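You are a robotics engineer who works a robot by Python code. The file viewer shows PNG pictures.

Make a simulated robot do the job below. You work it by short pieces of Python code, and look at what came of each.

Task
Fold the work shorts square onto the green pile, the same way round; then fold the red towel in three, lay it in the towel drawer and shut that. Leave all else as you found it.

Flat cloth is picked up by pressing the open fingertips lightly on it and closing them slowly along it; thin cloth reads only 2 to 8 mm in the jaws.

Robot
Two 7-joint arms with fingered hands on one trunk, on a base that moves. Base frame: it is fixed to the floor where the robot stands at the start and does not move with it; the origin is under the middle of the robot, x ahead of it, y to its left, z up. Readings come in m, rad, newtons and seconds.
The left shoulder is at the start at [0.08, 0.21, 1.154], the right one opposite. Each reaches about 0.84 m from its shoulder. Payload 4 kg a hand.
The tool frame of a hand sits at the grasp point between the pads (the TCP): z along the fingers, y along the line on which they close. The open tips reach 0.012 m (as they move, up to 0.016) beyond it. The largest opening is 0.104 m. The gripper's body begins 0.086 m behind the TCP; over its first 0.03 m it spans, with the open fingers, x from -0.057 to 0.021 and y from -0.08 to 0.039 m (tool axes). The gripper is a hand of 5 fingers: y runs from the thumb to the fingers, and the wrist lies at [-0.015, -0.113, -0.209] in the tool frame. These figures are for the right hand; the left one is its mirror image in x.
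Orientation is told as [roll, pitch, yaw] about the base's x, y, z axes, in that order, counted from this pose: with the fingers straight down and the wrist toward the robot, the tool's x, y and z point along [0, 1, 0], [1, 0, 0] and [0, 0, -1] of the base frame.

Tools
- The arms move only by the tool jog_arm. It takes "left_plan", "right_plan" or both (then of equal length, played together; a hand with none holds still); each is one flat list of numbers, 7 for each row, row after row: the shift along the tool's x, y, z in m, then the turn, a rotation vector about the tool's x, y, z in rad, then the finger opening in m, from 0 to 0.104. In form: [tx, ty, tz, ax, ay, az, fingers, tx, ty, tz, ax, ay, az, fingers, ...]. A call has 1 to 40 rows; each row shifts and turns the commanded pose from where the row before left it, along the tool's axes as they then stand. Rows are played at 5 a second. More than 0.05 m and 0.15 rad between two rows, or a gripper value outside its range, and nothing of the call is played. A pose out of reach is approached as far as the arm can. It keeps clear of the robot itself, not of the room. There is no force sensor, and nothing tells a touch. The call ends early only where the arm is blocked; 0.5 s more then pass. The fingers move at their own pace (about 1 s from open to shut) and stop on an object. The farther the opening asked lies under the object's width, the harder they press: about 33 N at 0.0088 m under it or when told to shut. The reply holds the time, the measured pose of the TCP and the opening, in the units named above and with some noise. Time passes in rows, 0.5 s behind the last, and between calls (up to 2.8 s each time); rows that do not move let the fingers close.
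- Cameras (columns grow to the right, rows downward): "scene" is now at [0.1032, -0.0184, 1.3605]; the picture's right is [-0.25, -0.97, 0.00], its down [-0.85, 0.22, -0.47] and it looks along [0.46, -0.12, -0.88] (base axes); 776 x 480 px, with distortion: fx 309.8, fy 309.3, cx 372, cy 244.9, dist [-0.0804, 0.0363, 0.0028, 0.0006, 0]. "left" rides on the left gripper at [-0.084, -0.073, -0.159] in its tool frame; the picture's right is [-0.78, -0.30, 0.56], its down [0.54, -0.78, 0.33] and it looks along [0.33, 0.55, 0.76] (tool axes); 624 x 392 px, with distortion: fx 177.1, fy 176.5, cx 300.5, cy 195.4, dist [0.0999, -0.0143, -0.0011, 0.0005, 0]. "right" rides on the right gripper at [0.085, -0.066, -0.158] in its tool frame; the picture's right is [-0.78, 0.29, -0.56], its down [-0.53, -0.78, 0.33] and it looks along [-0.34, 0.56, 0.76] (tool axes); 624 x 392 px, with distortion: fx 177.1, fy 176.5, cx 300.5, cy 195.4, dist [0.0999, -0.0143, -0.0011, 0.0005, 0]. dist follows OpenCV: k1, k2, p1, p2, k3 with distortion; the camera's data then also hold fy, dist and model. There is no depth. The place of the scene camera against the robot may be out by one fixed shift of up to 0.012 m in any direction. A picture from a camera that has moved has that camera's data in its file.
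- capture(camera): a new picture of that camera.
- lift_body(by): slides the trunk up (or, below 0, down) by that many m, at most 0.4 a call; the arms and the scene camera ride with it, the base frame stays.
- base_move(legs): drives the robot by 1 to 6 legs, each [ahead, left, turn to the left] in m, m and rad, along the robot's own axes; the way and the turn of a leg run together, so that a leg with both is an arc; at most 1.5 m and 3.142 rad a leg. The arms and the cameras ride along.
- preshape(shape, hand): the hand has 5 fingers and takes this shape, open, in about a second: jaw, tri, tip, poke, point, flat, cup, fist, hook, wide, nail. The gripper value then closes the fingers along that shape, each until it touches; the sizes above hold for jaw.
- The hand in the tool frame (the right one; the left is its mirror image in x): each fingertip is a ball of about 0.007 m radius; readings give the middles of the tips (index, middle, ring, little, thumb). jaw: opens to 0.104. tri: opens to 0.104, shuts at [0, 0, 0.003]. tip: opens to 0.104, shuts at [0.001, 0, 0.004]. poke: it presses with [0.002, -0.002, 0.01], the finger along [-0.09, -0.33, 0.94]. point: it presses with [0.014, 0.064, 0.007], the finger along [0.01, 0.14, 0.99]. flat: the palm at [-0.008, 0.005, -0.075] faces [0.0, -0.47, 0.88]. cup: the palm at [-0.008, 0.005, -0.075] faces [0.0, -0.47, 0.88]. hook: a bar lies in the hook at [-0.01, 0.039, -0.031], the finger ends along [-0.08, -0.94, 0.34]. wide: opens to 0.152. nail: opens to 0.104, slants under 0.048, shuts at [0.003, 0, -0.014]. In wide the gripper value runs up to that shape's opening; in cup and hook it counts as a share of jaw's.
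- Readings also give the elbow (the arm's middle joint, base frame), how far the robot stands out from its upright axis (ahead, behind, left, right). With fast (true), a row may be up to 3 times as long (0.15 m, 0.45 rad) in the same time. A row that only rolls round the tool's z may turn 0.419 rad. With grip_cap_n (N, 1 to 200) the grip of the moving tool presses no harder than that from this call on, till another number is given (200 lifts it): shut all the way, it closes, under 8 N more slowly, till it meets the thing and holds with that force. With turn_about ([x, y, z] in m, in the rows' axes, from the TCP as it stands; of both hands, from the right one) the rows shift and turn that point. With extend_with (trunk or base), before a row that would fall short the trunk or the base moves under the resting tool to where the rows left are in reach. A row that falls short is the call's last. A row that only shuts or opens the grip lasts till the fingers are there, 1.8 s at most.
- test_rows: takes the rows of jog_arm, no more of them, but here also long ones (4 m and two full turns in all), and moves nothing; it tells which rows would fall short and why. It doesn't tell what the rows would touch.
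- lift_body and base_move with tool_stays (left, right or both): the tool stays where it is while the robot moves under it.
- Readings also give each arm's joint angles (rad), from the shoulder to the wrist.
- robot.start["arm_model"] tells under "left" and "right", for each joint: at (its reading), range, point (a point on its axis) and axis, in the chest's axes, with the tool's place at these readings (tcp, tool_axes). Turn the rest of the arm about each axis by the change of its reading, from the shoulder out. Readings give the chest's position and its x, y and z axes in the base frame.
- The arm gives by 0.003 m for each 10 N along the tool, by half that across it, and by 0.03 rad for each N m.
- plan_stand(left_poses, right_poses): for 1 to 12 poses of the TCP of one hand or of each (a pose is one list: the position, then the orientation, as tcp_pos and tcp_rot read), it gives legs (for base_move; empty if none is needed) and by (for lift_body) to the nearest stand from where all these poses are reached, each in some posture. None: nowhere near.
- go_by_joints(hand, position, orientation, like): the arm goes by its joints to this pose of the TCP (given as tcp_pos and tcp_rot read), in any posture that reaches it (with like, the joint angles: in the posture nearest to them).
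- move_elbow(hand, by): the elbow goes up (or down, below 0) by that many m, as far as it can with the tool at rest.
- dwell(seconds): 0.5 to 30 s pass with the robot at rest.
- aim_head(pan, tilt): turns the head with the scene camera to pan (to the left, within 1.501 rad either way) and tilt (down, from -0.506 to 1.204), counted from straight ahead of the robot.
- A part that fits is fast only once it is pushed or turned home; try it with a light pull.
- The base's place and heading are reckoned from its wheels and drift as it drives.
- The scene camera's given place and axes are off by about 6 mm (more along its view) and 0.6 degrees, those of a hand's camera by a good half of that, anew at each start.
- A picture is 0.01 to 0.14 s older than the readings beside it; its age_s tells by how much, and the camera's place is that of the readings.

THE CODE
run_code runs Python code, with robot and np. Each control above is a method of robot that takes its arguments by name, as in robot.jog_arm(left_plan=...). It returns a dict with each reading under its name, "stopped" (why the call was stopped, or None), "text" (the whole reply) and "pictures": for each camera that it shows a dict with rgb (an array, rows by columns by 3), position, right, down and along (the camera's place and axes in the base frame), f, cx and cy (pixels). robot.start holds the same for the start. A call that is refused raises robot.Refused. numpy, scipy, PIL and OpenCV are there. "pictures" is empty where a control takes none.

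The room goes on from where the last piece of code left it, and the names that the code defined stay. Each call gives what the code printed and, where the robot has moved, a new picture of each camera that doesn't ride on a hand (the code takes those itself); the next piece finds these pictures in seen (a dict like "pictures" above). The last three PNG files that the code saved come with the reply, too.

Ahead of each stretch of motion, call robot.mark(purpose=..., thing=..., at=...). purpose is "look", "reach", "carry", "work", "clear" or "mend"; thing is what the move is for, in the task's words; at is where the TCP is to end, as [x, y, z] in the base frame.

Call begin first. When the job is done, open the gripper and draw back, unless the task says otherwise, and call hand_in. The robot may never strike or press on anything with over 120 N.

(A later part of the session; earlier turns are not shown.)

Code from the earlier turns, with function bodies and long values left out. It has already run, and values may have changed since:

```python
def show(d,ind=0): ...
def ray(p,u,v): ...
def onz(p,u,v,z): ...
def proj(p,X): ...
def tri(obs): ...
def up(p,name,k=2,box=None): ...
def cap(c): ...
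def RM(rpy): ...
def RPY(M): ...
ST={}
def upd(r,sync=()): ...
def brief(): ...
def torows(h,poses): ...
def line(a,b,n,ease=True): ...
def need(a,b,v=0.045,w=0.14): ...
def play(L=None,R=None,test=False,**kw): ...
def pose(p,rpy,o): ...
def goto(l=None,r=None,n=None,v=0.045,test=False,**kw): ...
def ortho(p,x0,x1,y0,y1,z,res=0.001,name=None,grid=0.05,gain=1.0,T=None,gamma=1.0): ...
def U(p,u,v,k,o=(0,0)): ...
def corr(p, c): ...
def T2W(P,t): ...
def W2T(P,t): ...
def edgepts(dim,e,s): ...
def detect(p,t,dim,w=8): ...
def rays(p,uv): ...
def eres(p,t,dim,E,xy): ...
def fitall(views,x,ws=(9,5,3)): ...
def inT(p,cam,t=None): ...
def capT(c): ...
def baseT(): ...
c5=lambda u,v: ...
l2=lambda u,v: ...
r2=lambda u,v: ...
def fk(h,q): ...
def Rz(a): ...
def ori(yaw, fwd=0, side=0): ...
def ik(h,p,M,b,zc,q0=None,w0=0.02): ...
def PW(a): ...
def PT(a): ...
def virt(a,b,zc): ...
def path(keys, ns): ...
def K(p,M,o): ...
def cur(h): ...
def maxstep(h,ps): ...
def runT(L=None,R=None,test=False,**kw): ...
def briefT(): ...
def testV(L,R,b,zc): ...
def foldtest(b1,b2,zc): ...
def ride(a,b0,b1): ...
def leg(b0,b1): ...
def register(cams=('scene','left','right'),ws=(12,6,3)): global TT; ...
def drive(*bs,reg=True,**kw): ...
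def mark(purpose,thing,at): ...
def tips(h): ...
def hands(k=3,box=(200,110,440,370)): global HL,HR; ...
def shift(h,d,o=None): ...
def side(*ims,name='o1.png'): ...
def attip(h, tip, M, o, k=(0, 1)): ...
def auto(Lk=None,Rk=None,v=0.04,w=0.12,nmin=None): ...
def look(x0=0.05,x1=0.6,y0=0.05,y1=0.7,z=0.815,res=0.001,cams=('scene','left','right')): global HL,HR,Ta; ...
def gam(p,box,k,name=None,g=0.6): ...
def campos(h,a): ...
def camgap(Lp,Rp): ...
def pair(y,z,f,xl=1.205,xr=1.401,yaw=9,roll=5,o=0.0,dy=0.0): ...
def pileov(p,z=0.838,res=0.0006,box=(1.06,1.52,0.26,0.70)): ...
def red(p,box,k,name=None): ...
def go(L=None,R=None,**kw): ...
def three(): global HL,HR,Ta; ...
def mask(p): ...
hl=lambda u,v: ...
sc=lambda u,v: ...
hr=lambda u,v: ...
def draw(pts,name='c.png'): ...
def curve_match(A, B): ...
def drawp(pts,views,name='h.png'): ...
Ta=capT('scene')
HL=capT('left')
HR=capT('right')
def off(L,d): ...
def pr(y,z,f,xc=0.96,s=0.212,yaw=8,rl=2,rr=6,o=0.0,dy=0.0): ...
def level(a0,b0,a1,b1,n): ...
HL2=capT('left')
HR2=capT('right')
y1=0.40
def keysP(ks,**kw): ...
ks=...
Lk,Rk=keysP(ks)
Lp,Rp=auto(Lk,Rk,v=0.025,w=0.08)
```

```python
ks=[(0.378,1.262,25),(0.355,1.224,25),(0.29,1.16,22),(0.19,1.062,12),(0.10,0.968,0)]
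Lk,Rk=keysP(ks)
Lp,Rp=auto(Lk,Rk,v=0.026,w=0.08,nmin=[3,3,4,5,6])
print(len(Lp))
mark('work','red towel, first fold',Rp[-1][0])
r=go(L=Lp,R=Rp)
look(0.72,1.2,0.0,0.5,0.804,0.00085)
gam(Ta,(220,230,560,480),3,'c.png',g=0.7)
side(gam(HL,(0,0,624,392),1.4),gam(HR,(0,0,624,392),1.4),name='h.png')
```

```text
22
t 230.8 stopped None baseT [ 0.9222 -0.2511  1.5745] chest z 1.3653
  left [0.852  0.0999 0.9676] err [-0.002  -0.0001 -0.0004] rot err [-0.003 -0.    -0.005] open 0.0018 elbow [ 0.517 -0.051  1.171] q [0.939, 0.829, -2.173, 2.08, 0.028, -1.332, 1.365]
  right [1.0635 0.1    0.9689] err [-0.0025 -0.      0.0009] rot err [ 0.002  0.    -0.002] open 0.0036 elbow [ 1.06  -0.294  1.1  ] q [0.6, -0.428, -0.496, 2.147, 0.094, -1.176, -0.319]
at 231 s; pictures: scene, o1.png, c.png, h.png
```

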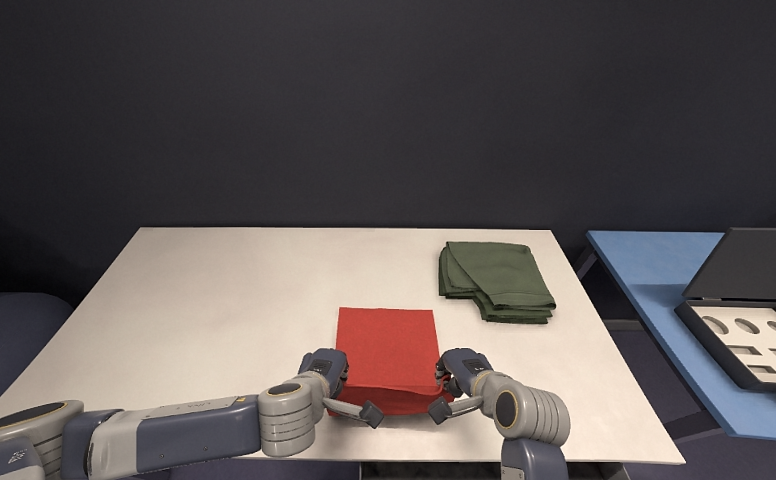

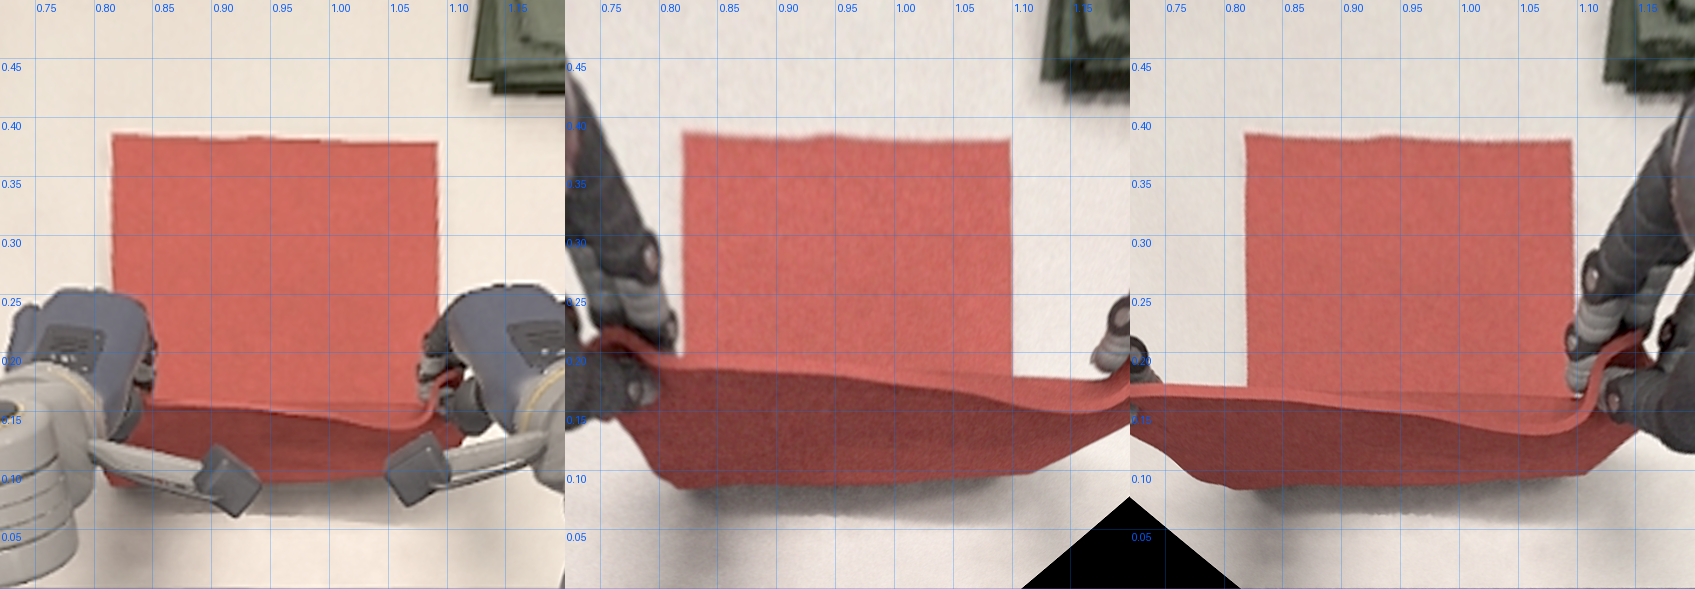

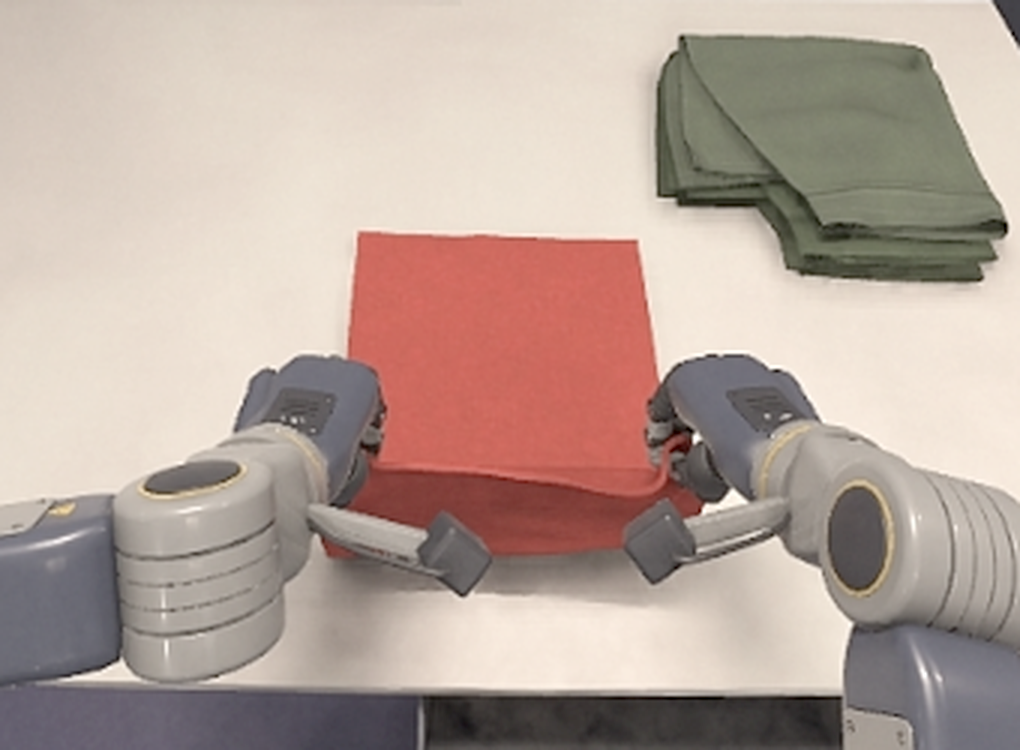

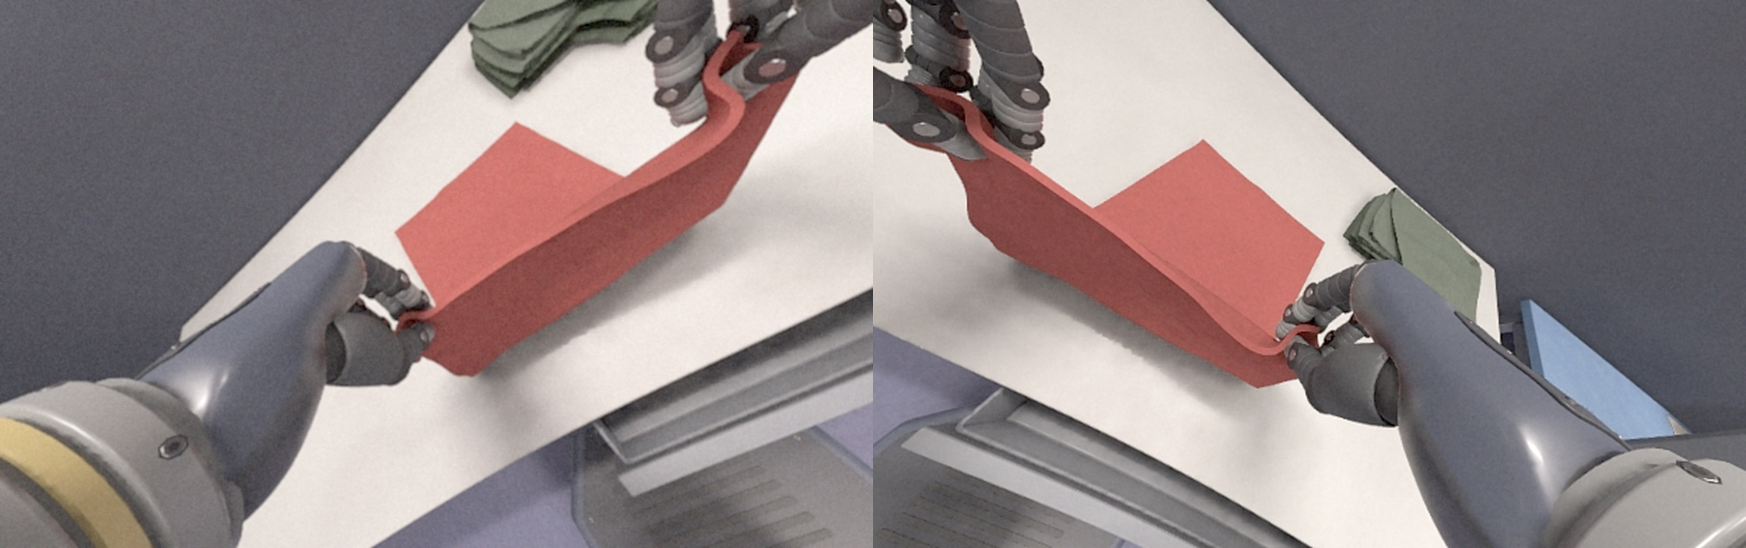

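```python
ks=[(0.094,0.925,-6),(0.135,0.897,-14),(0.172,0.862,-20),(0.186,0.832,-22)]
Lk,Rk=keysP(ks,xc=0.959,dy=0.004)
Lp,Rp=auto(Lk,Rk,v=0.02,w=0.08,nmin=[3,3,3,4])
mark('work','red towel, first fold',Rp[-1][0])
r=go(L=Lp,R=Rp)
look(0.72,1.2,0.0,0.5,0.81,0.00085)
gam(Ta,(220,230,560,480),3,'c.png',g=0.7)
side(gam(HL,(0,0,624,392),1.4),gam(HR,(0,0,624,392),1.4),name='h.png')
```

```text
t 234.0 stopped None baseT [ 0.9222 -0.2511  1.5745] chest z 1.3648
  left [0.8518 0.19   0.8324] err [-0.0012 -0.      0.0004] rot err [ 0.004 -0.003  0.005] open 0.0018 elbow [0.584 0.012 1.164] q [0.515, 0.824, -1.777, 1.251, 0.682, -1.009, 0.913]
  right [1.0632 0.1863 0.8325] err [-0.0018  0.0003  0.0005] rot err [0.002 0.002 0.   ] open 0.0034 elbow [ 1.167 -0.133  1.069] q [0.483, 0.225, -0.707, 1.326, 0.218, -1.23, 0.099]
at 234 s; pictures: scene, o1.png, c.png, h.png
```

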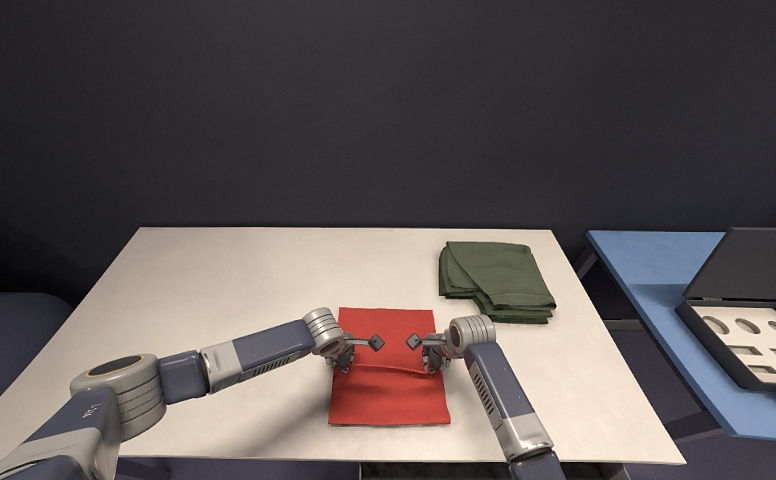

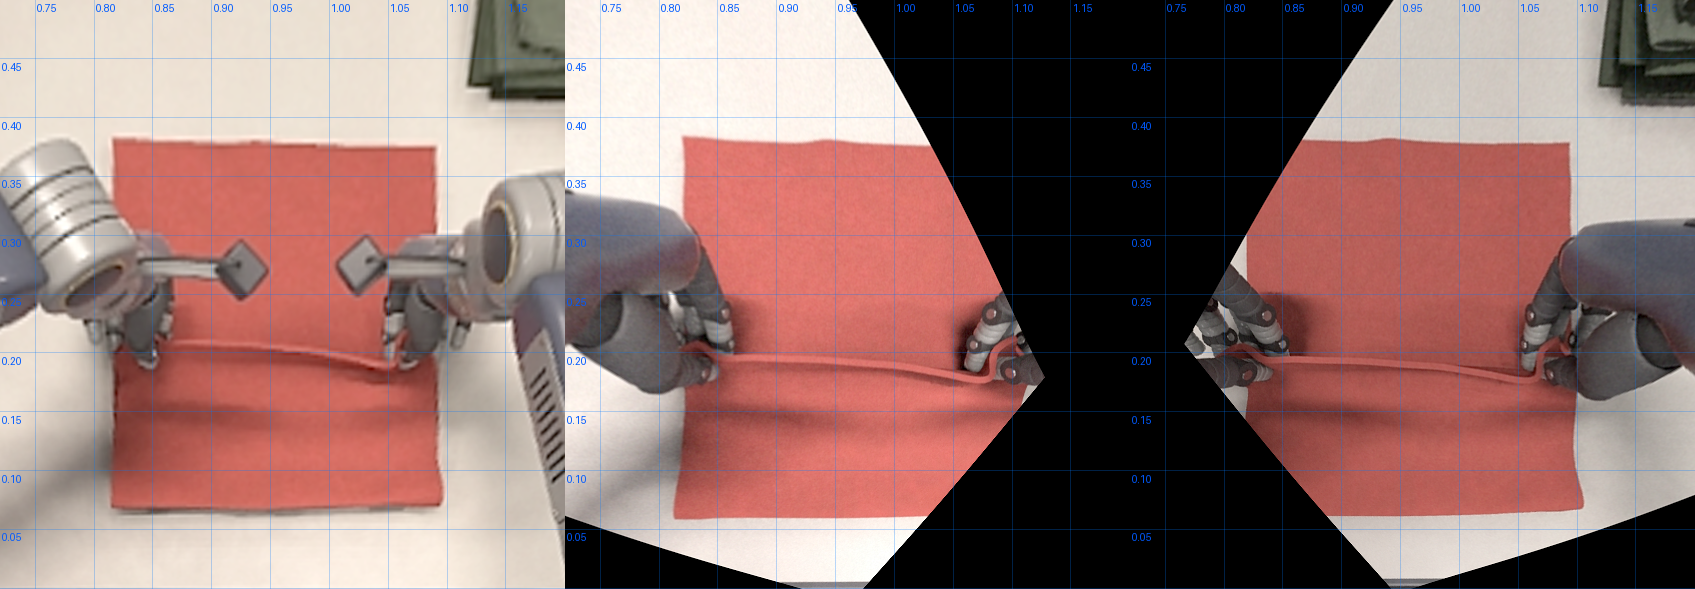

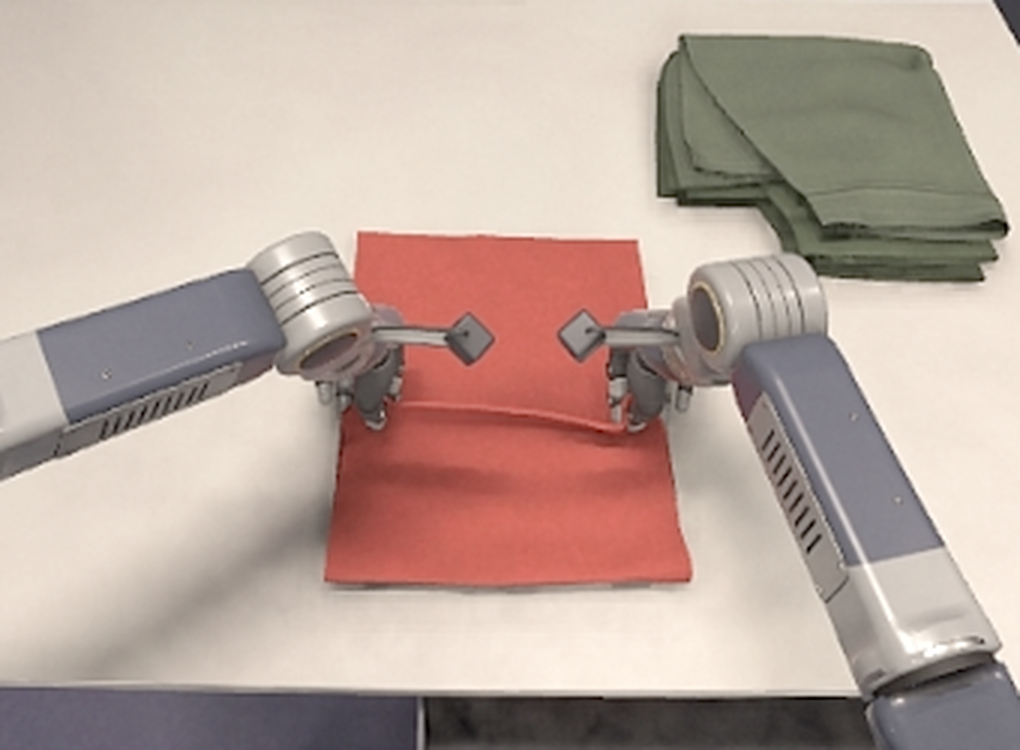

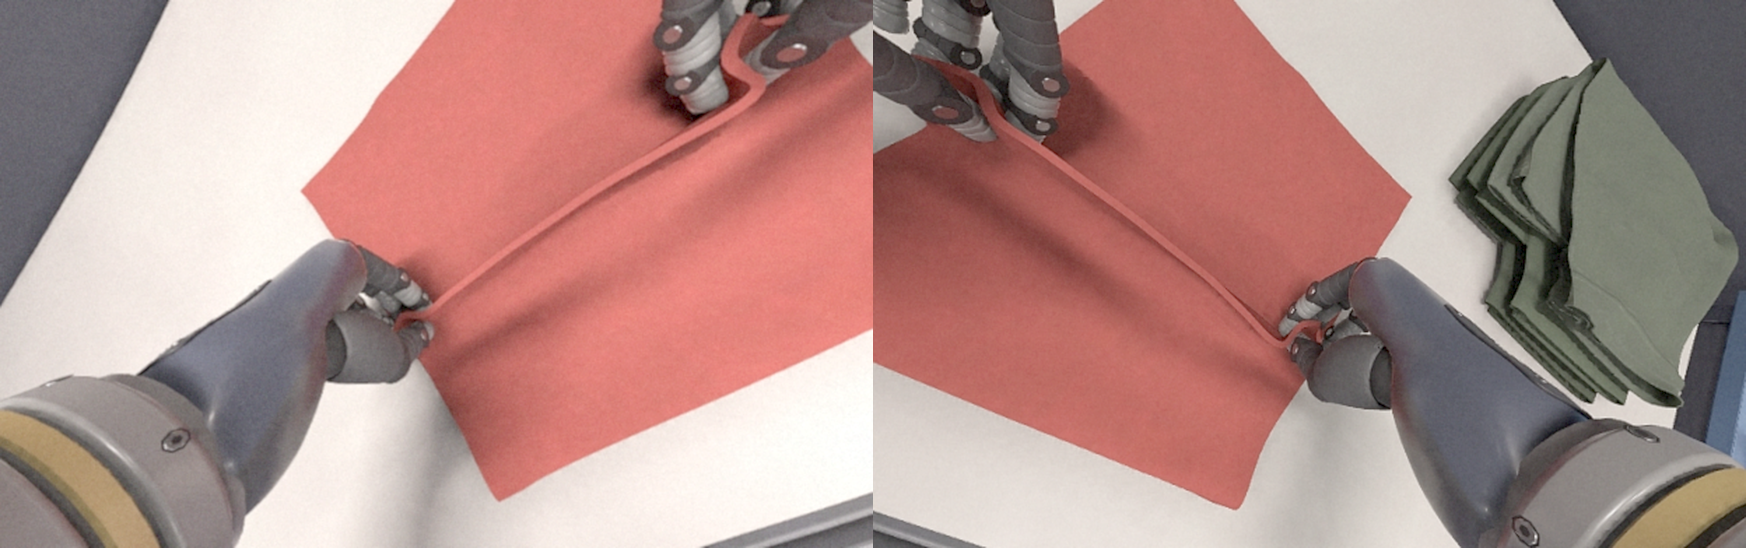

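```python
ks=[(0.194,0.830,-22),(0.222,0.835,-20,dict(o=0.045)),(0.262,0.856,-14,dict(o=0.055)),(0.305,0.868,-8,dict(o=0.055))]
Lk,Rk=keysP(ks,xc=0.959,dy=0.003)
Lp,Rp=auto(Lk,Rk,v=0.02,w=0.08,nmin=[2,5,3,3])
mark('clear','red towel, first fold',Rp[-1][0])
r=go(L=Lp,R=Rp)
look(0.72,1.2,0.0,0.5,0.81,0.00085)
gam(Ta,(220,230,560,480),3,'c.png',g=0.7)
side(gam(HL,(0,0,624,392),1.4),gam(HR,(0,0,624,392),1.4),name='h.png')
```

```text
t 237.2 stopped None baseT [ 0.9222 -0.2511  1.5745] chest z 1.3654
  left [0.8513 0.3074 0.8684] err [-0.0017 -0.0006  0.0004] rot err [ 0.    -0.002  0.001] open 0.0533 elbow [0.599 0.041 1.187] q [0.4, 0.925, -1.662, 1.079, 0.621, -0.826, 0.897]
  right [1.0639 0.3052 0.8683] err [-0.0011  0.0002  0.0003] rot err [ 0.001 -0.007 -0.002] open 0.053 elbow [ 1.189 -0.066  1.09 ] q [0.389, 0.464, -0.709, 1.14, 0.328, -0.99, 0.131]
at 237 s; pictures: scene, o1.png, c.png, h.png
```

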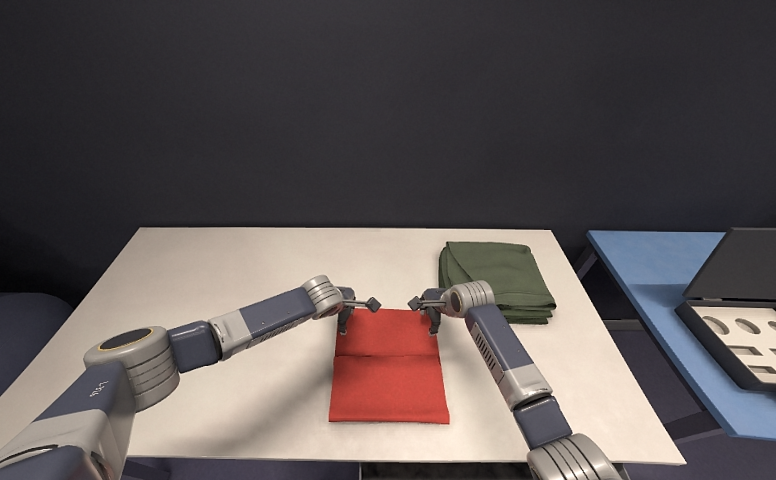

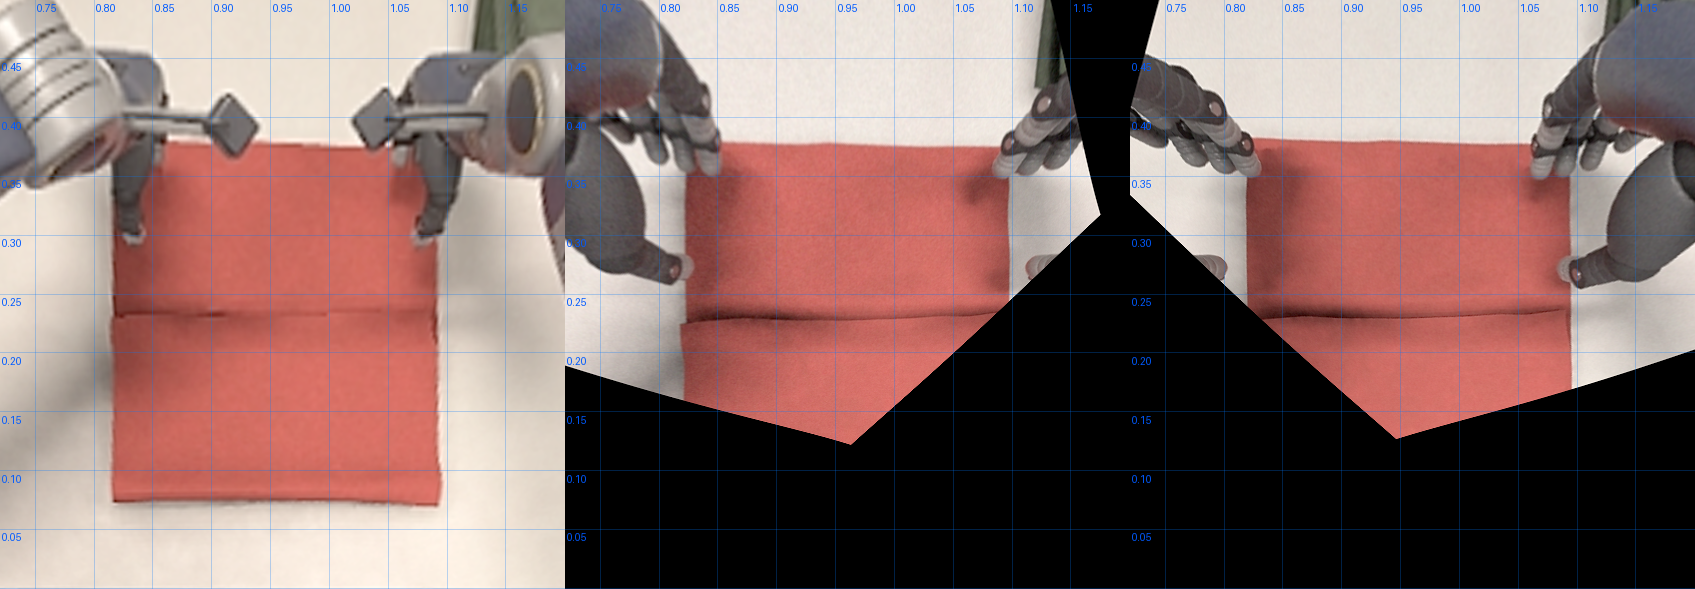

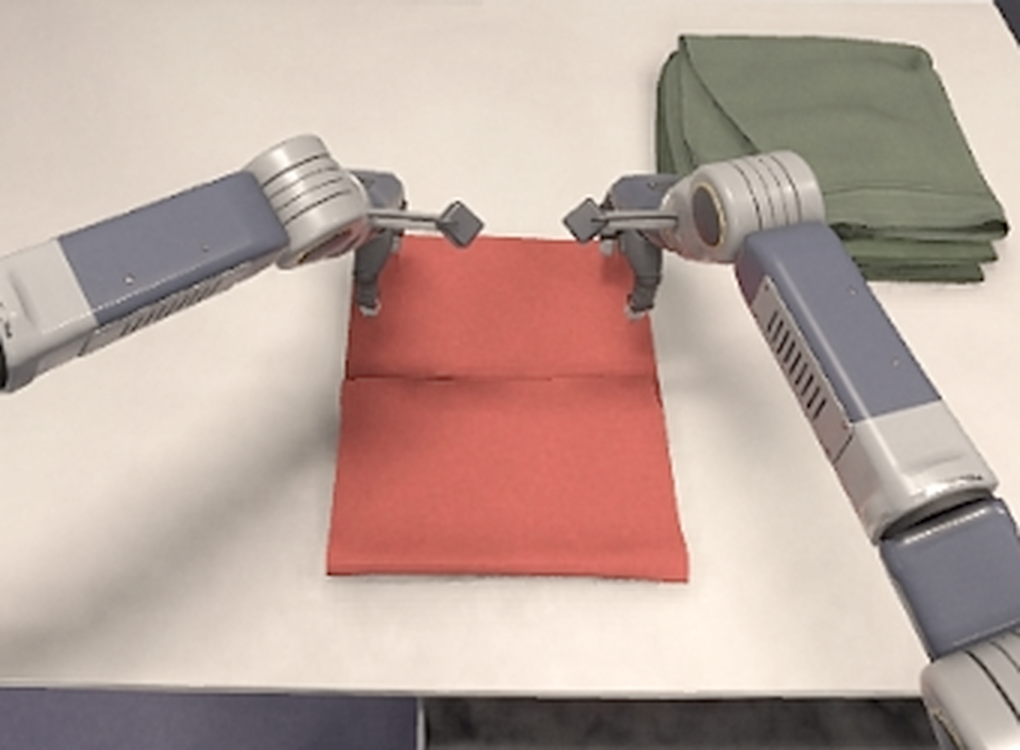

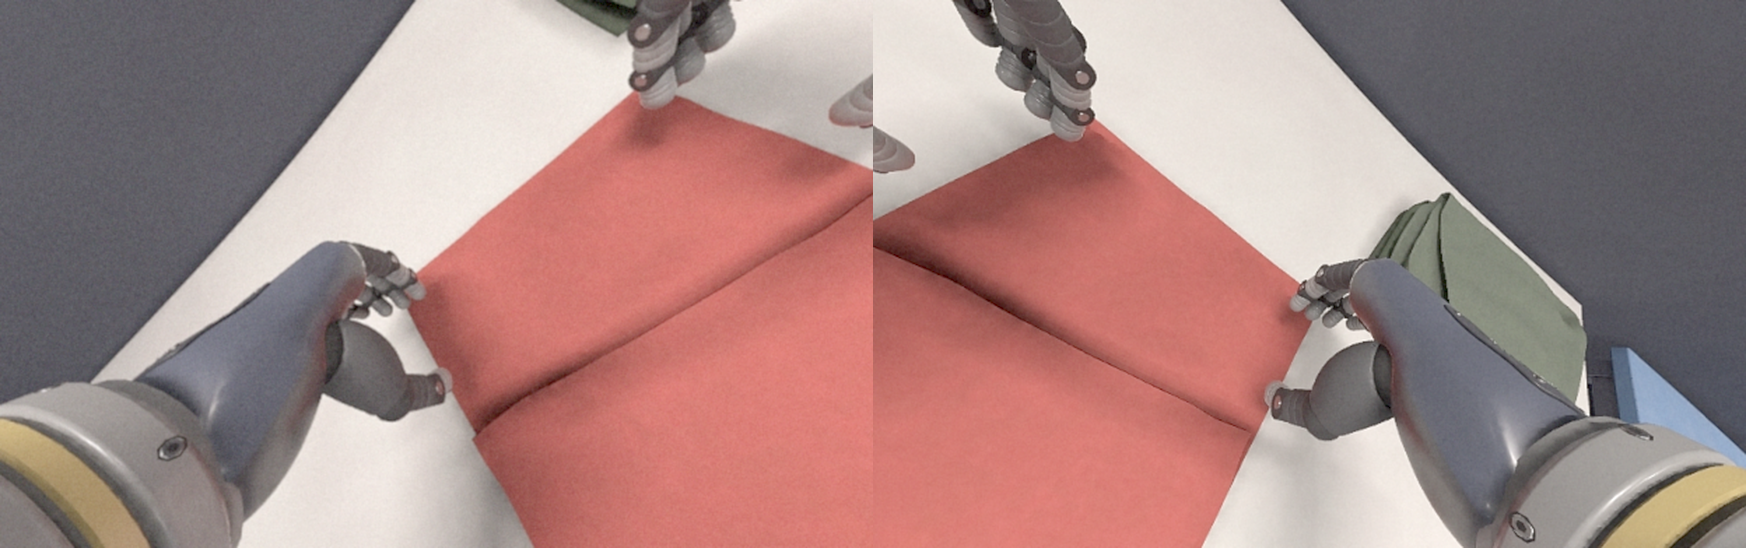

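```python
def pinchpose(h,thumb,o,zt,zf,yaw,roll):
    # thumb tip at (x,y,zt), fingertips at height zf
    from scipy.optimize import brentq
    s=1 if h=='right' else -1
    def dz(f):
        M=ori(yaw,f,roll);y=0.0075+o/2
        return (M@(np.array([-0.0025*s,y,0.00375])-np.array([0,-y,0.0025])))[2]-(zf-zt)
    f=brentq(dz,-50,50)
    return attip(h,[thumb[0],thumb[1],zt],ori(yaw,f,roll),o,k=(4,)),f
tl=(0.849,0.351);tr=(1.067,0.346)
def pp(o,zt,zf):
    a,f=pinchpose('left',tl,o,zt,zf,84,-4);b,_=pinchpose('right',tr,o,zt,zf,96,4);return a,b,f
a,b,f=pp(0.046,0.826,0.8215);a2,b2,f=pp(0.046,0.8092,0.8048)
Lp,Rp=auto([a,a2],[b,b2],v=0.02,nmin=[5,3])
SL=[];SR=[]
for o in np.linspace(0.046,0.004,11)[1:]:
    t=(0.046-o)/0.042
    a,b,f=pp(o,0.8092+0.0016*t**2,0.8048+0.0004*t);SL.append(a);SR.append(b)
print(f,a[0],b[0])
SL+=[K(a[0],a[1],0.0)];SR+=[K(b[0],b[1],0.0)]
print(camgap(Lp+SL,Rp+SR))
r=runT(Lp+SL,Rp+SR,test=True)
```

```text
-12.814325863374908 [0.8499 0.3608 0.8111] [1.0661 0.3558 0.8111]
[0.073 0.073 0.073 0.072 0.072 0.072 0.072 0.072 0.073 0.073 0.073 0.073 0.073 0.073 0.073 0.073 0.072 0.07  0.07 ]
(np.float64(0.0242), np.float64(0.053)) (np.float64(0.0236), np.float64(0.053))
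every row is in reach
left fingertips at the last pose, as now bent (base frame): [[0.086, 0.578, 0.8], [0.069, 0.579, 0.799], [0.052, 0.58, 0.802], [0.037, 0.586, 0.812], [0.078, 0.511, 0.816]]
right fingertips at the last pose, as now bent (base frame): [[0.283, 0.59, 0.8], [0.299, 0.593, 0.799], [0.316, 0.596, 0.801], [0.331, 0.604, 0.812], [0.301, 0.524, 0.816]]
at 237 s; pictures: scene
```

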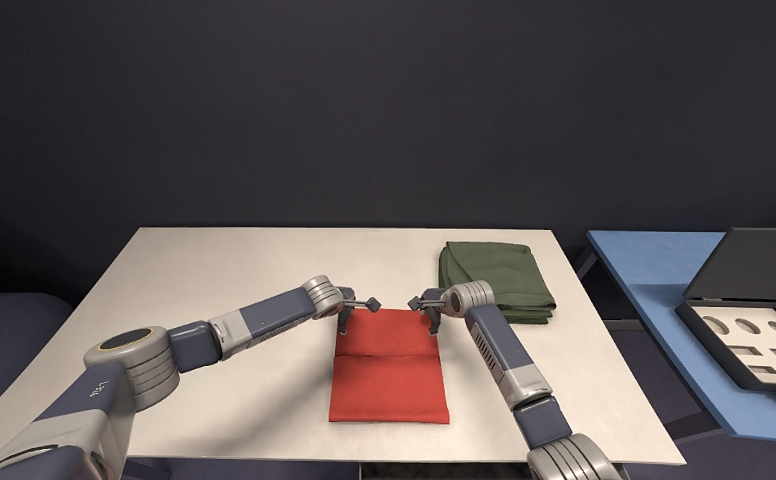

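```python
mark('reach','far corners of the red towel',Rp[-1][0])
r=go(L=Lp,R=Rp)
print(tips('left'),tips('right'))
hands(3,(230,170,400,330))
look(0.75,1.17,0.25,0.48,0.806,0.0005,('left','right'))
```

```text
t 239.1 stopped None baseT [ 0.9222 -0.2511  1.5745] chest z 1.3663
  left [0.8509 0.3832 0.8133] err [-0.0012  0.0017  0.0031] rot err [-0.004 -0.     0.002] open 0.0463 elbow [0.675 0.061 1.181] q [0.07, 0.909, -1.525, 0.457, 0.834, -0.445, 0.686]
  right [1.0623 0.3774 0.8139] err [-0.0017  0.0009  0.0037] rot err [-0.004 -0.002 -0.002] open 0.0451 elbow [ 1.172 -0.002  1.122] q [0.162, 0.675, -0.663, 0.592, 0.41, -0.585, 0.148]
[[0.8609 0.4123 0.8088]
 [0.8433 0.4129 0.808 ]
 [0.8262 0.4165 0.8105]
 [0.8114 0.4195 0.8201]
 [0.8478 0.3522 0.812 ]] [[1.0526 0.4066 0.8093]
 [1.0702 0.4066 0.8086]
 [1.0866 0.4113 0.8103]
 [1.1028 0.4153 0.8211]
 [1.0654 0.3468 0.8122]]
at 239 s; pictures: scene, h.png, o1.png
```

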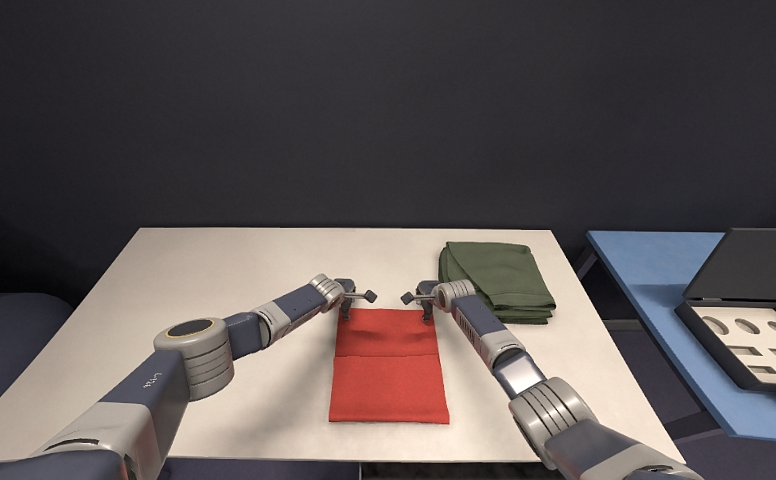

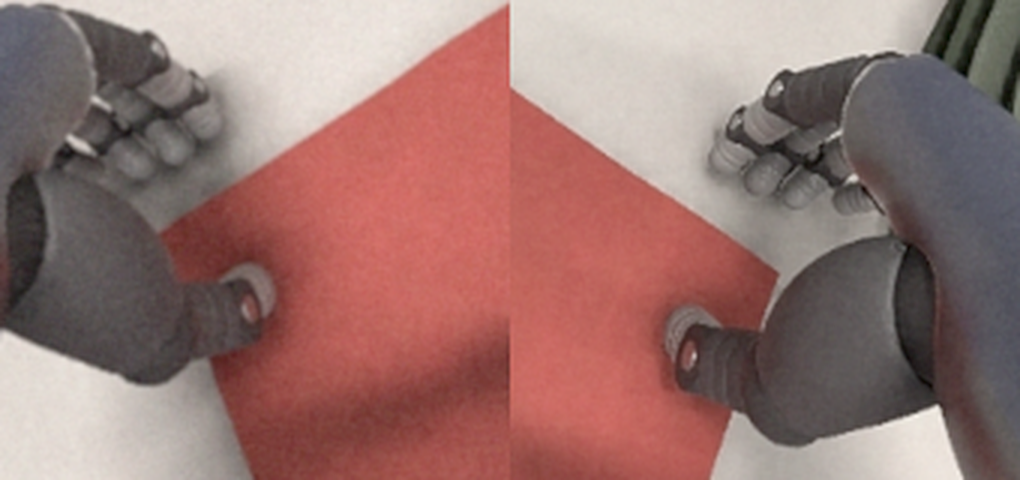

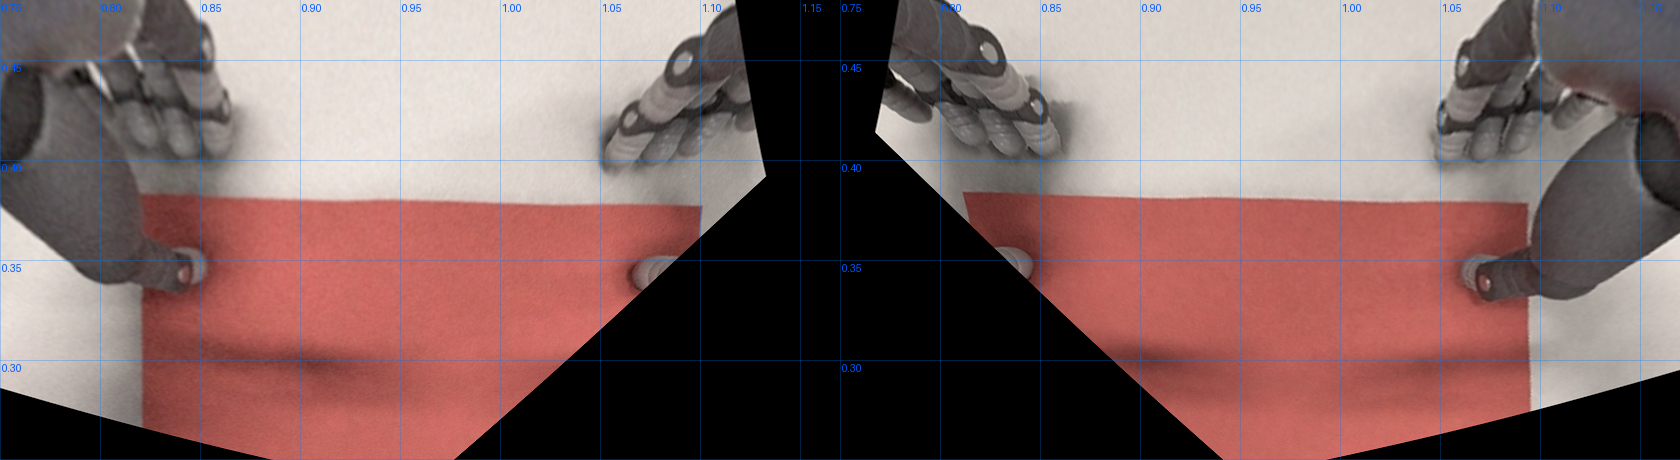

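```python
SL+=[SL[-1]];SR+=[SR[-1]]
mark('reach','far corners of the red towel',SR[-1][0])
r=go(L=SL,R=SR)
print(tips('left'),tips('right'))
hands(3,(230,170,400,330))
side(gam(HL,(380,0,624,200),3.2),gam(HR,(0,0,244,200),3.2),name='c.png')
```

```text
t 242.5 stopped None baseT [ 0.9222 -0.2511  1.5745] chest z 1.3661
  left [0.8491 0.3622 0.8136] err [-0.0008  0.0014  0.0025] rot err [-0.008 -0.001 -0.001] open 0.0 elbow [0.685 0.067 1.187] q [0.026, 0.937, -1.44, 0.398, 1.038, -0.62, 0.463]
  right [1.0657 0.3575 0.8153] err [-0.0004  0.0017  0.0042] rot err [-0.004 -0.004  0.002] open 0.0046 elbow [1.168 0.015 1.134] q [0.133, 0.74, -0.649, 0.541, 0.463, -0.775, 0.127]
[[0.8577 0.3657 0.8078]
 [0.8391 0.3654 0.8068]
 [0.8215 0.3646 0.8119]
 [0.807  0.3706 0.821 ]
 [0.85   0.3737 0.8131]] [[1.0579 0.3683 0.8086]
 [1.0749 0.3668 0.8086]
 [1.0934 0.3637 0.8132]
 [1.1087 0.3698 0.8231]
 [1.0629 0.353  0.8161]]
at 243 s; pictures: scene, h.png, c.png
```

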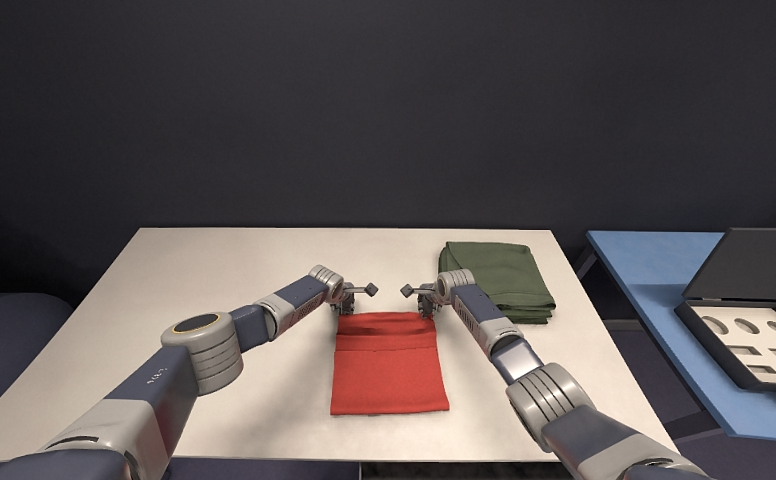

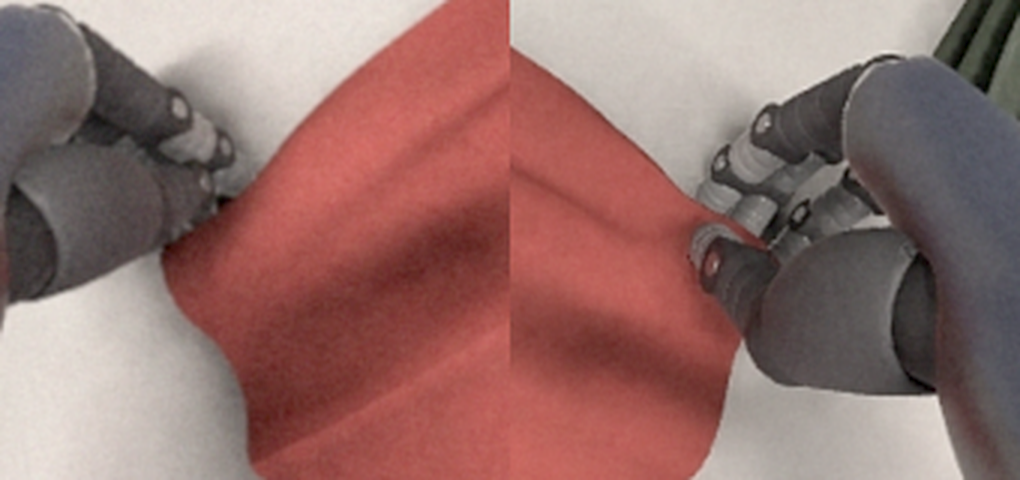

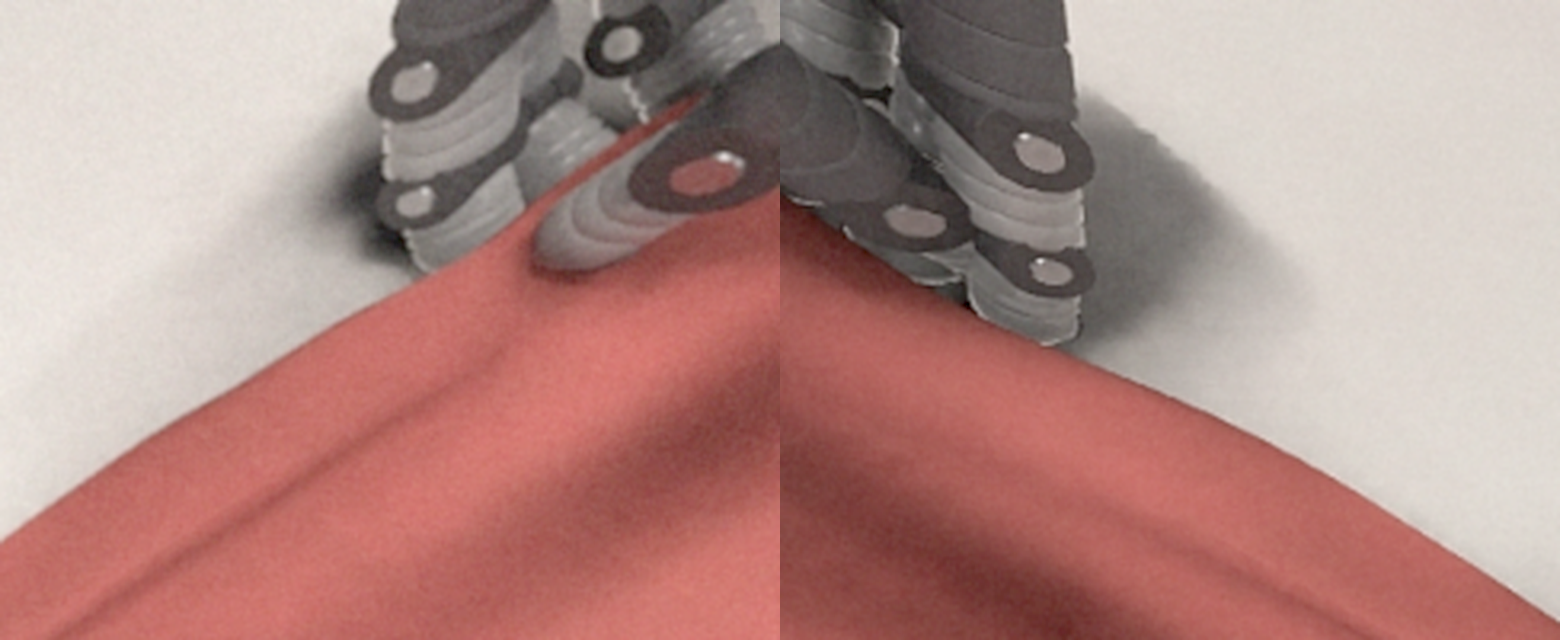

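```python
look(0.76,1.16,0.03,0.45,0.808,0.0007)
gam(Ta,(310,280,470,425),6,'c.png',g=0.7)
side(gam(HL,(130,0,624,392),1.8),gam(HR,(0,0,494,392),1.8),name='h.png')
```

```text
at 245 s; pictures: o1.png, c.png, h.png
```

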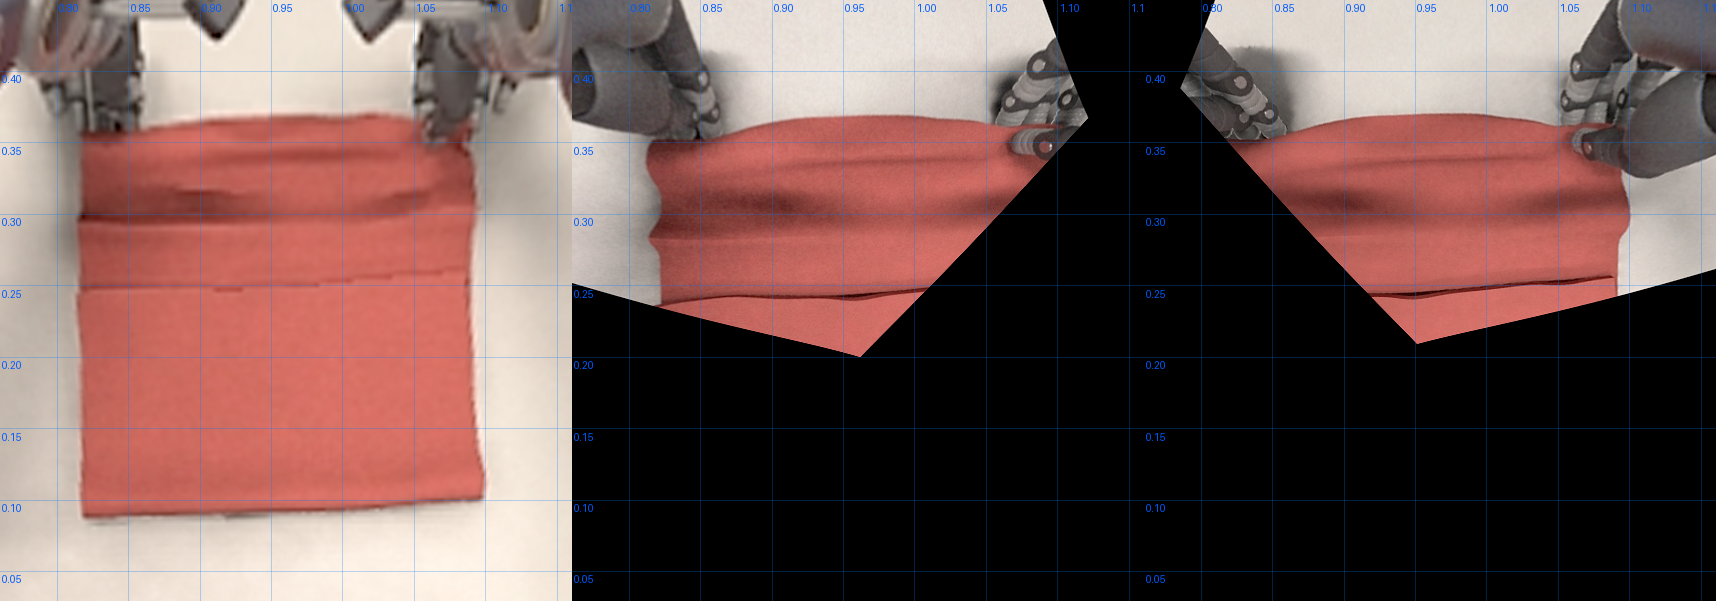

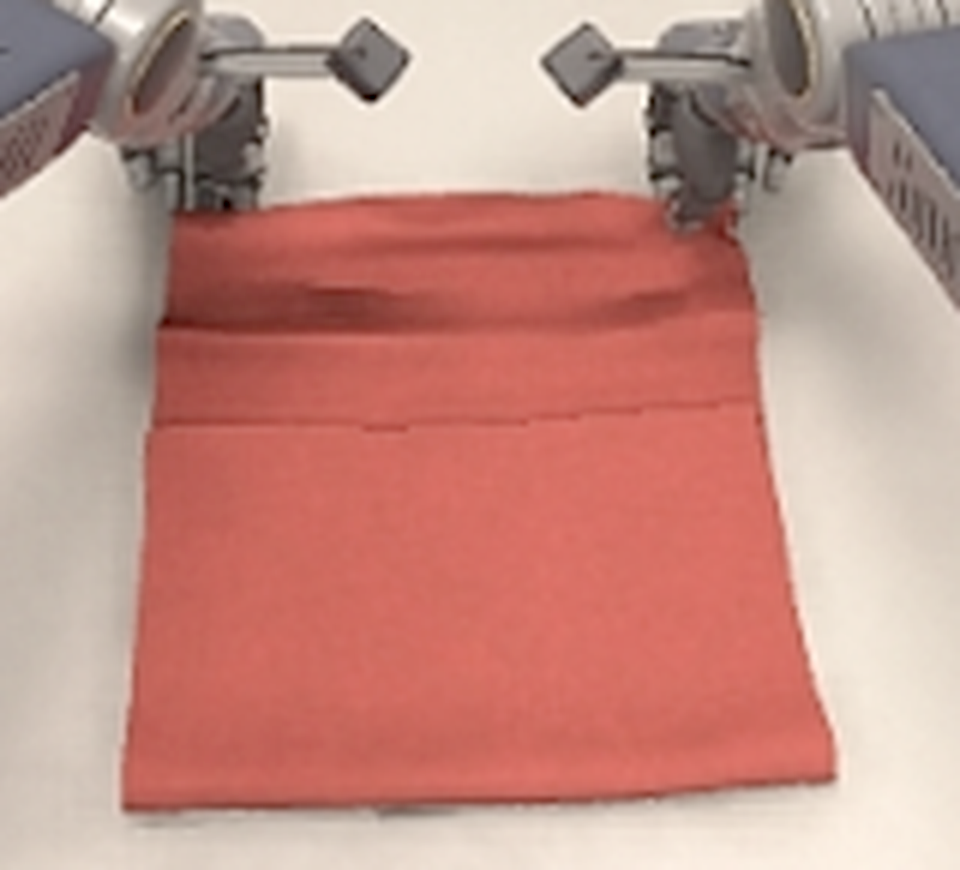

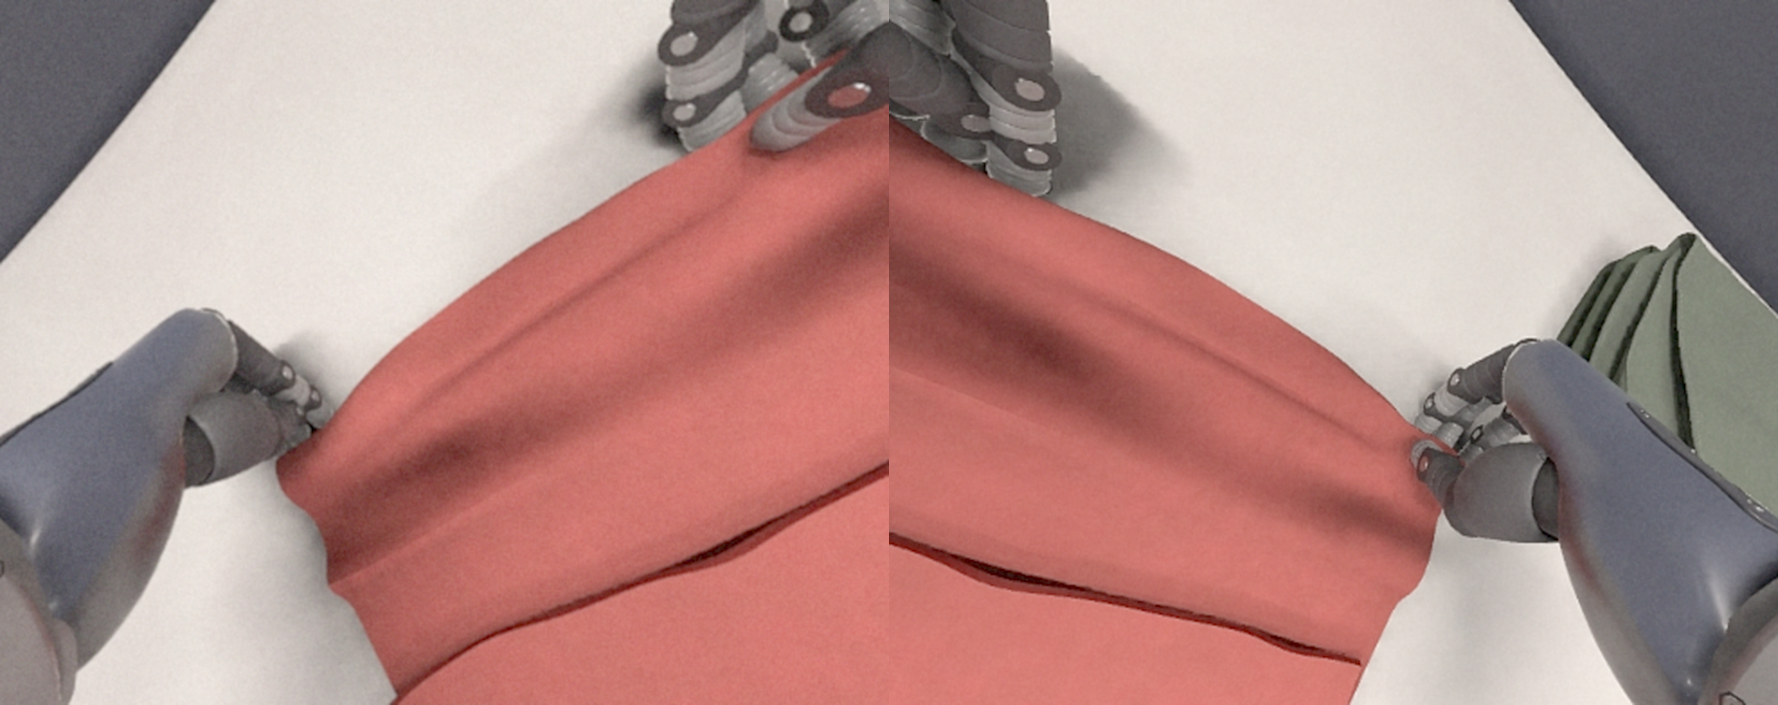

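```python
a=cur('left')
k1=shift('left',[0,0.006,0.016],0.0);k2=K(a[0]+[0,-0.002,0.036],ori(84,-6,-4),0.06)
Lp,_=auto([k1,k2],None,v=0.02,nmin=[2,4])
mark('mend','far left corner of the red towel',Lp[-1][0])
r=go(L=Lp)
look(0.76,1.16,0.03,0.45,0.808,0.0007)
gam(Ta,(310,280,470,425),6,'c.png',g=0.7)
side(gam(HL,(130,0,624,392),1.8),gam(HR,(0,0,494,392),1.8),name='h.png')
```

```text
t 246.3 stopped None baseT [ 0.9222 -0.2511  1.5745] chest z 1.3654
  left [0.8482 0.3579 0.8481] err [-0.0016 -0.0009  0.001 ] rot err [-0.004  0.001 -0.005] open 0.0413 elbow [0.632 0.059 1.19 ] q [0.248, 0.946, -1.602, 0.773, 0.745, -0.648, 0.812]
  right [1.0655 0.3575 0.8154] err [-0.0006  0.0018  0.0043] rot err [-0.004 -0.004  0.002] open 0.0044 elbow [1.169 0.015 1.133] q [0.134, 0.738, -0.651, 0.548, 0.461, -0.78, 0.129]
at 246 s; pictures: scene, o1.png, c.png, h.png
```

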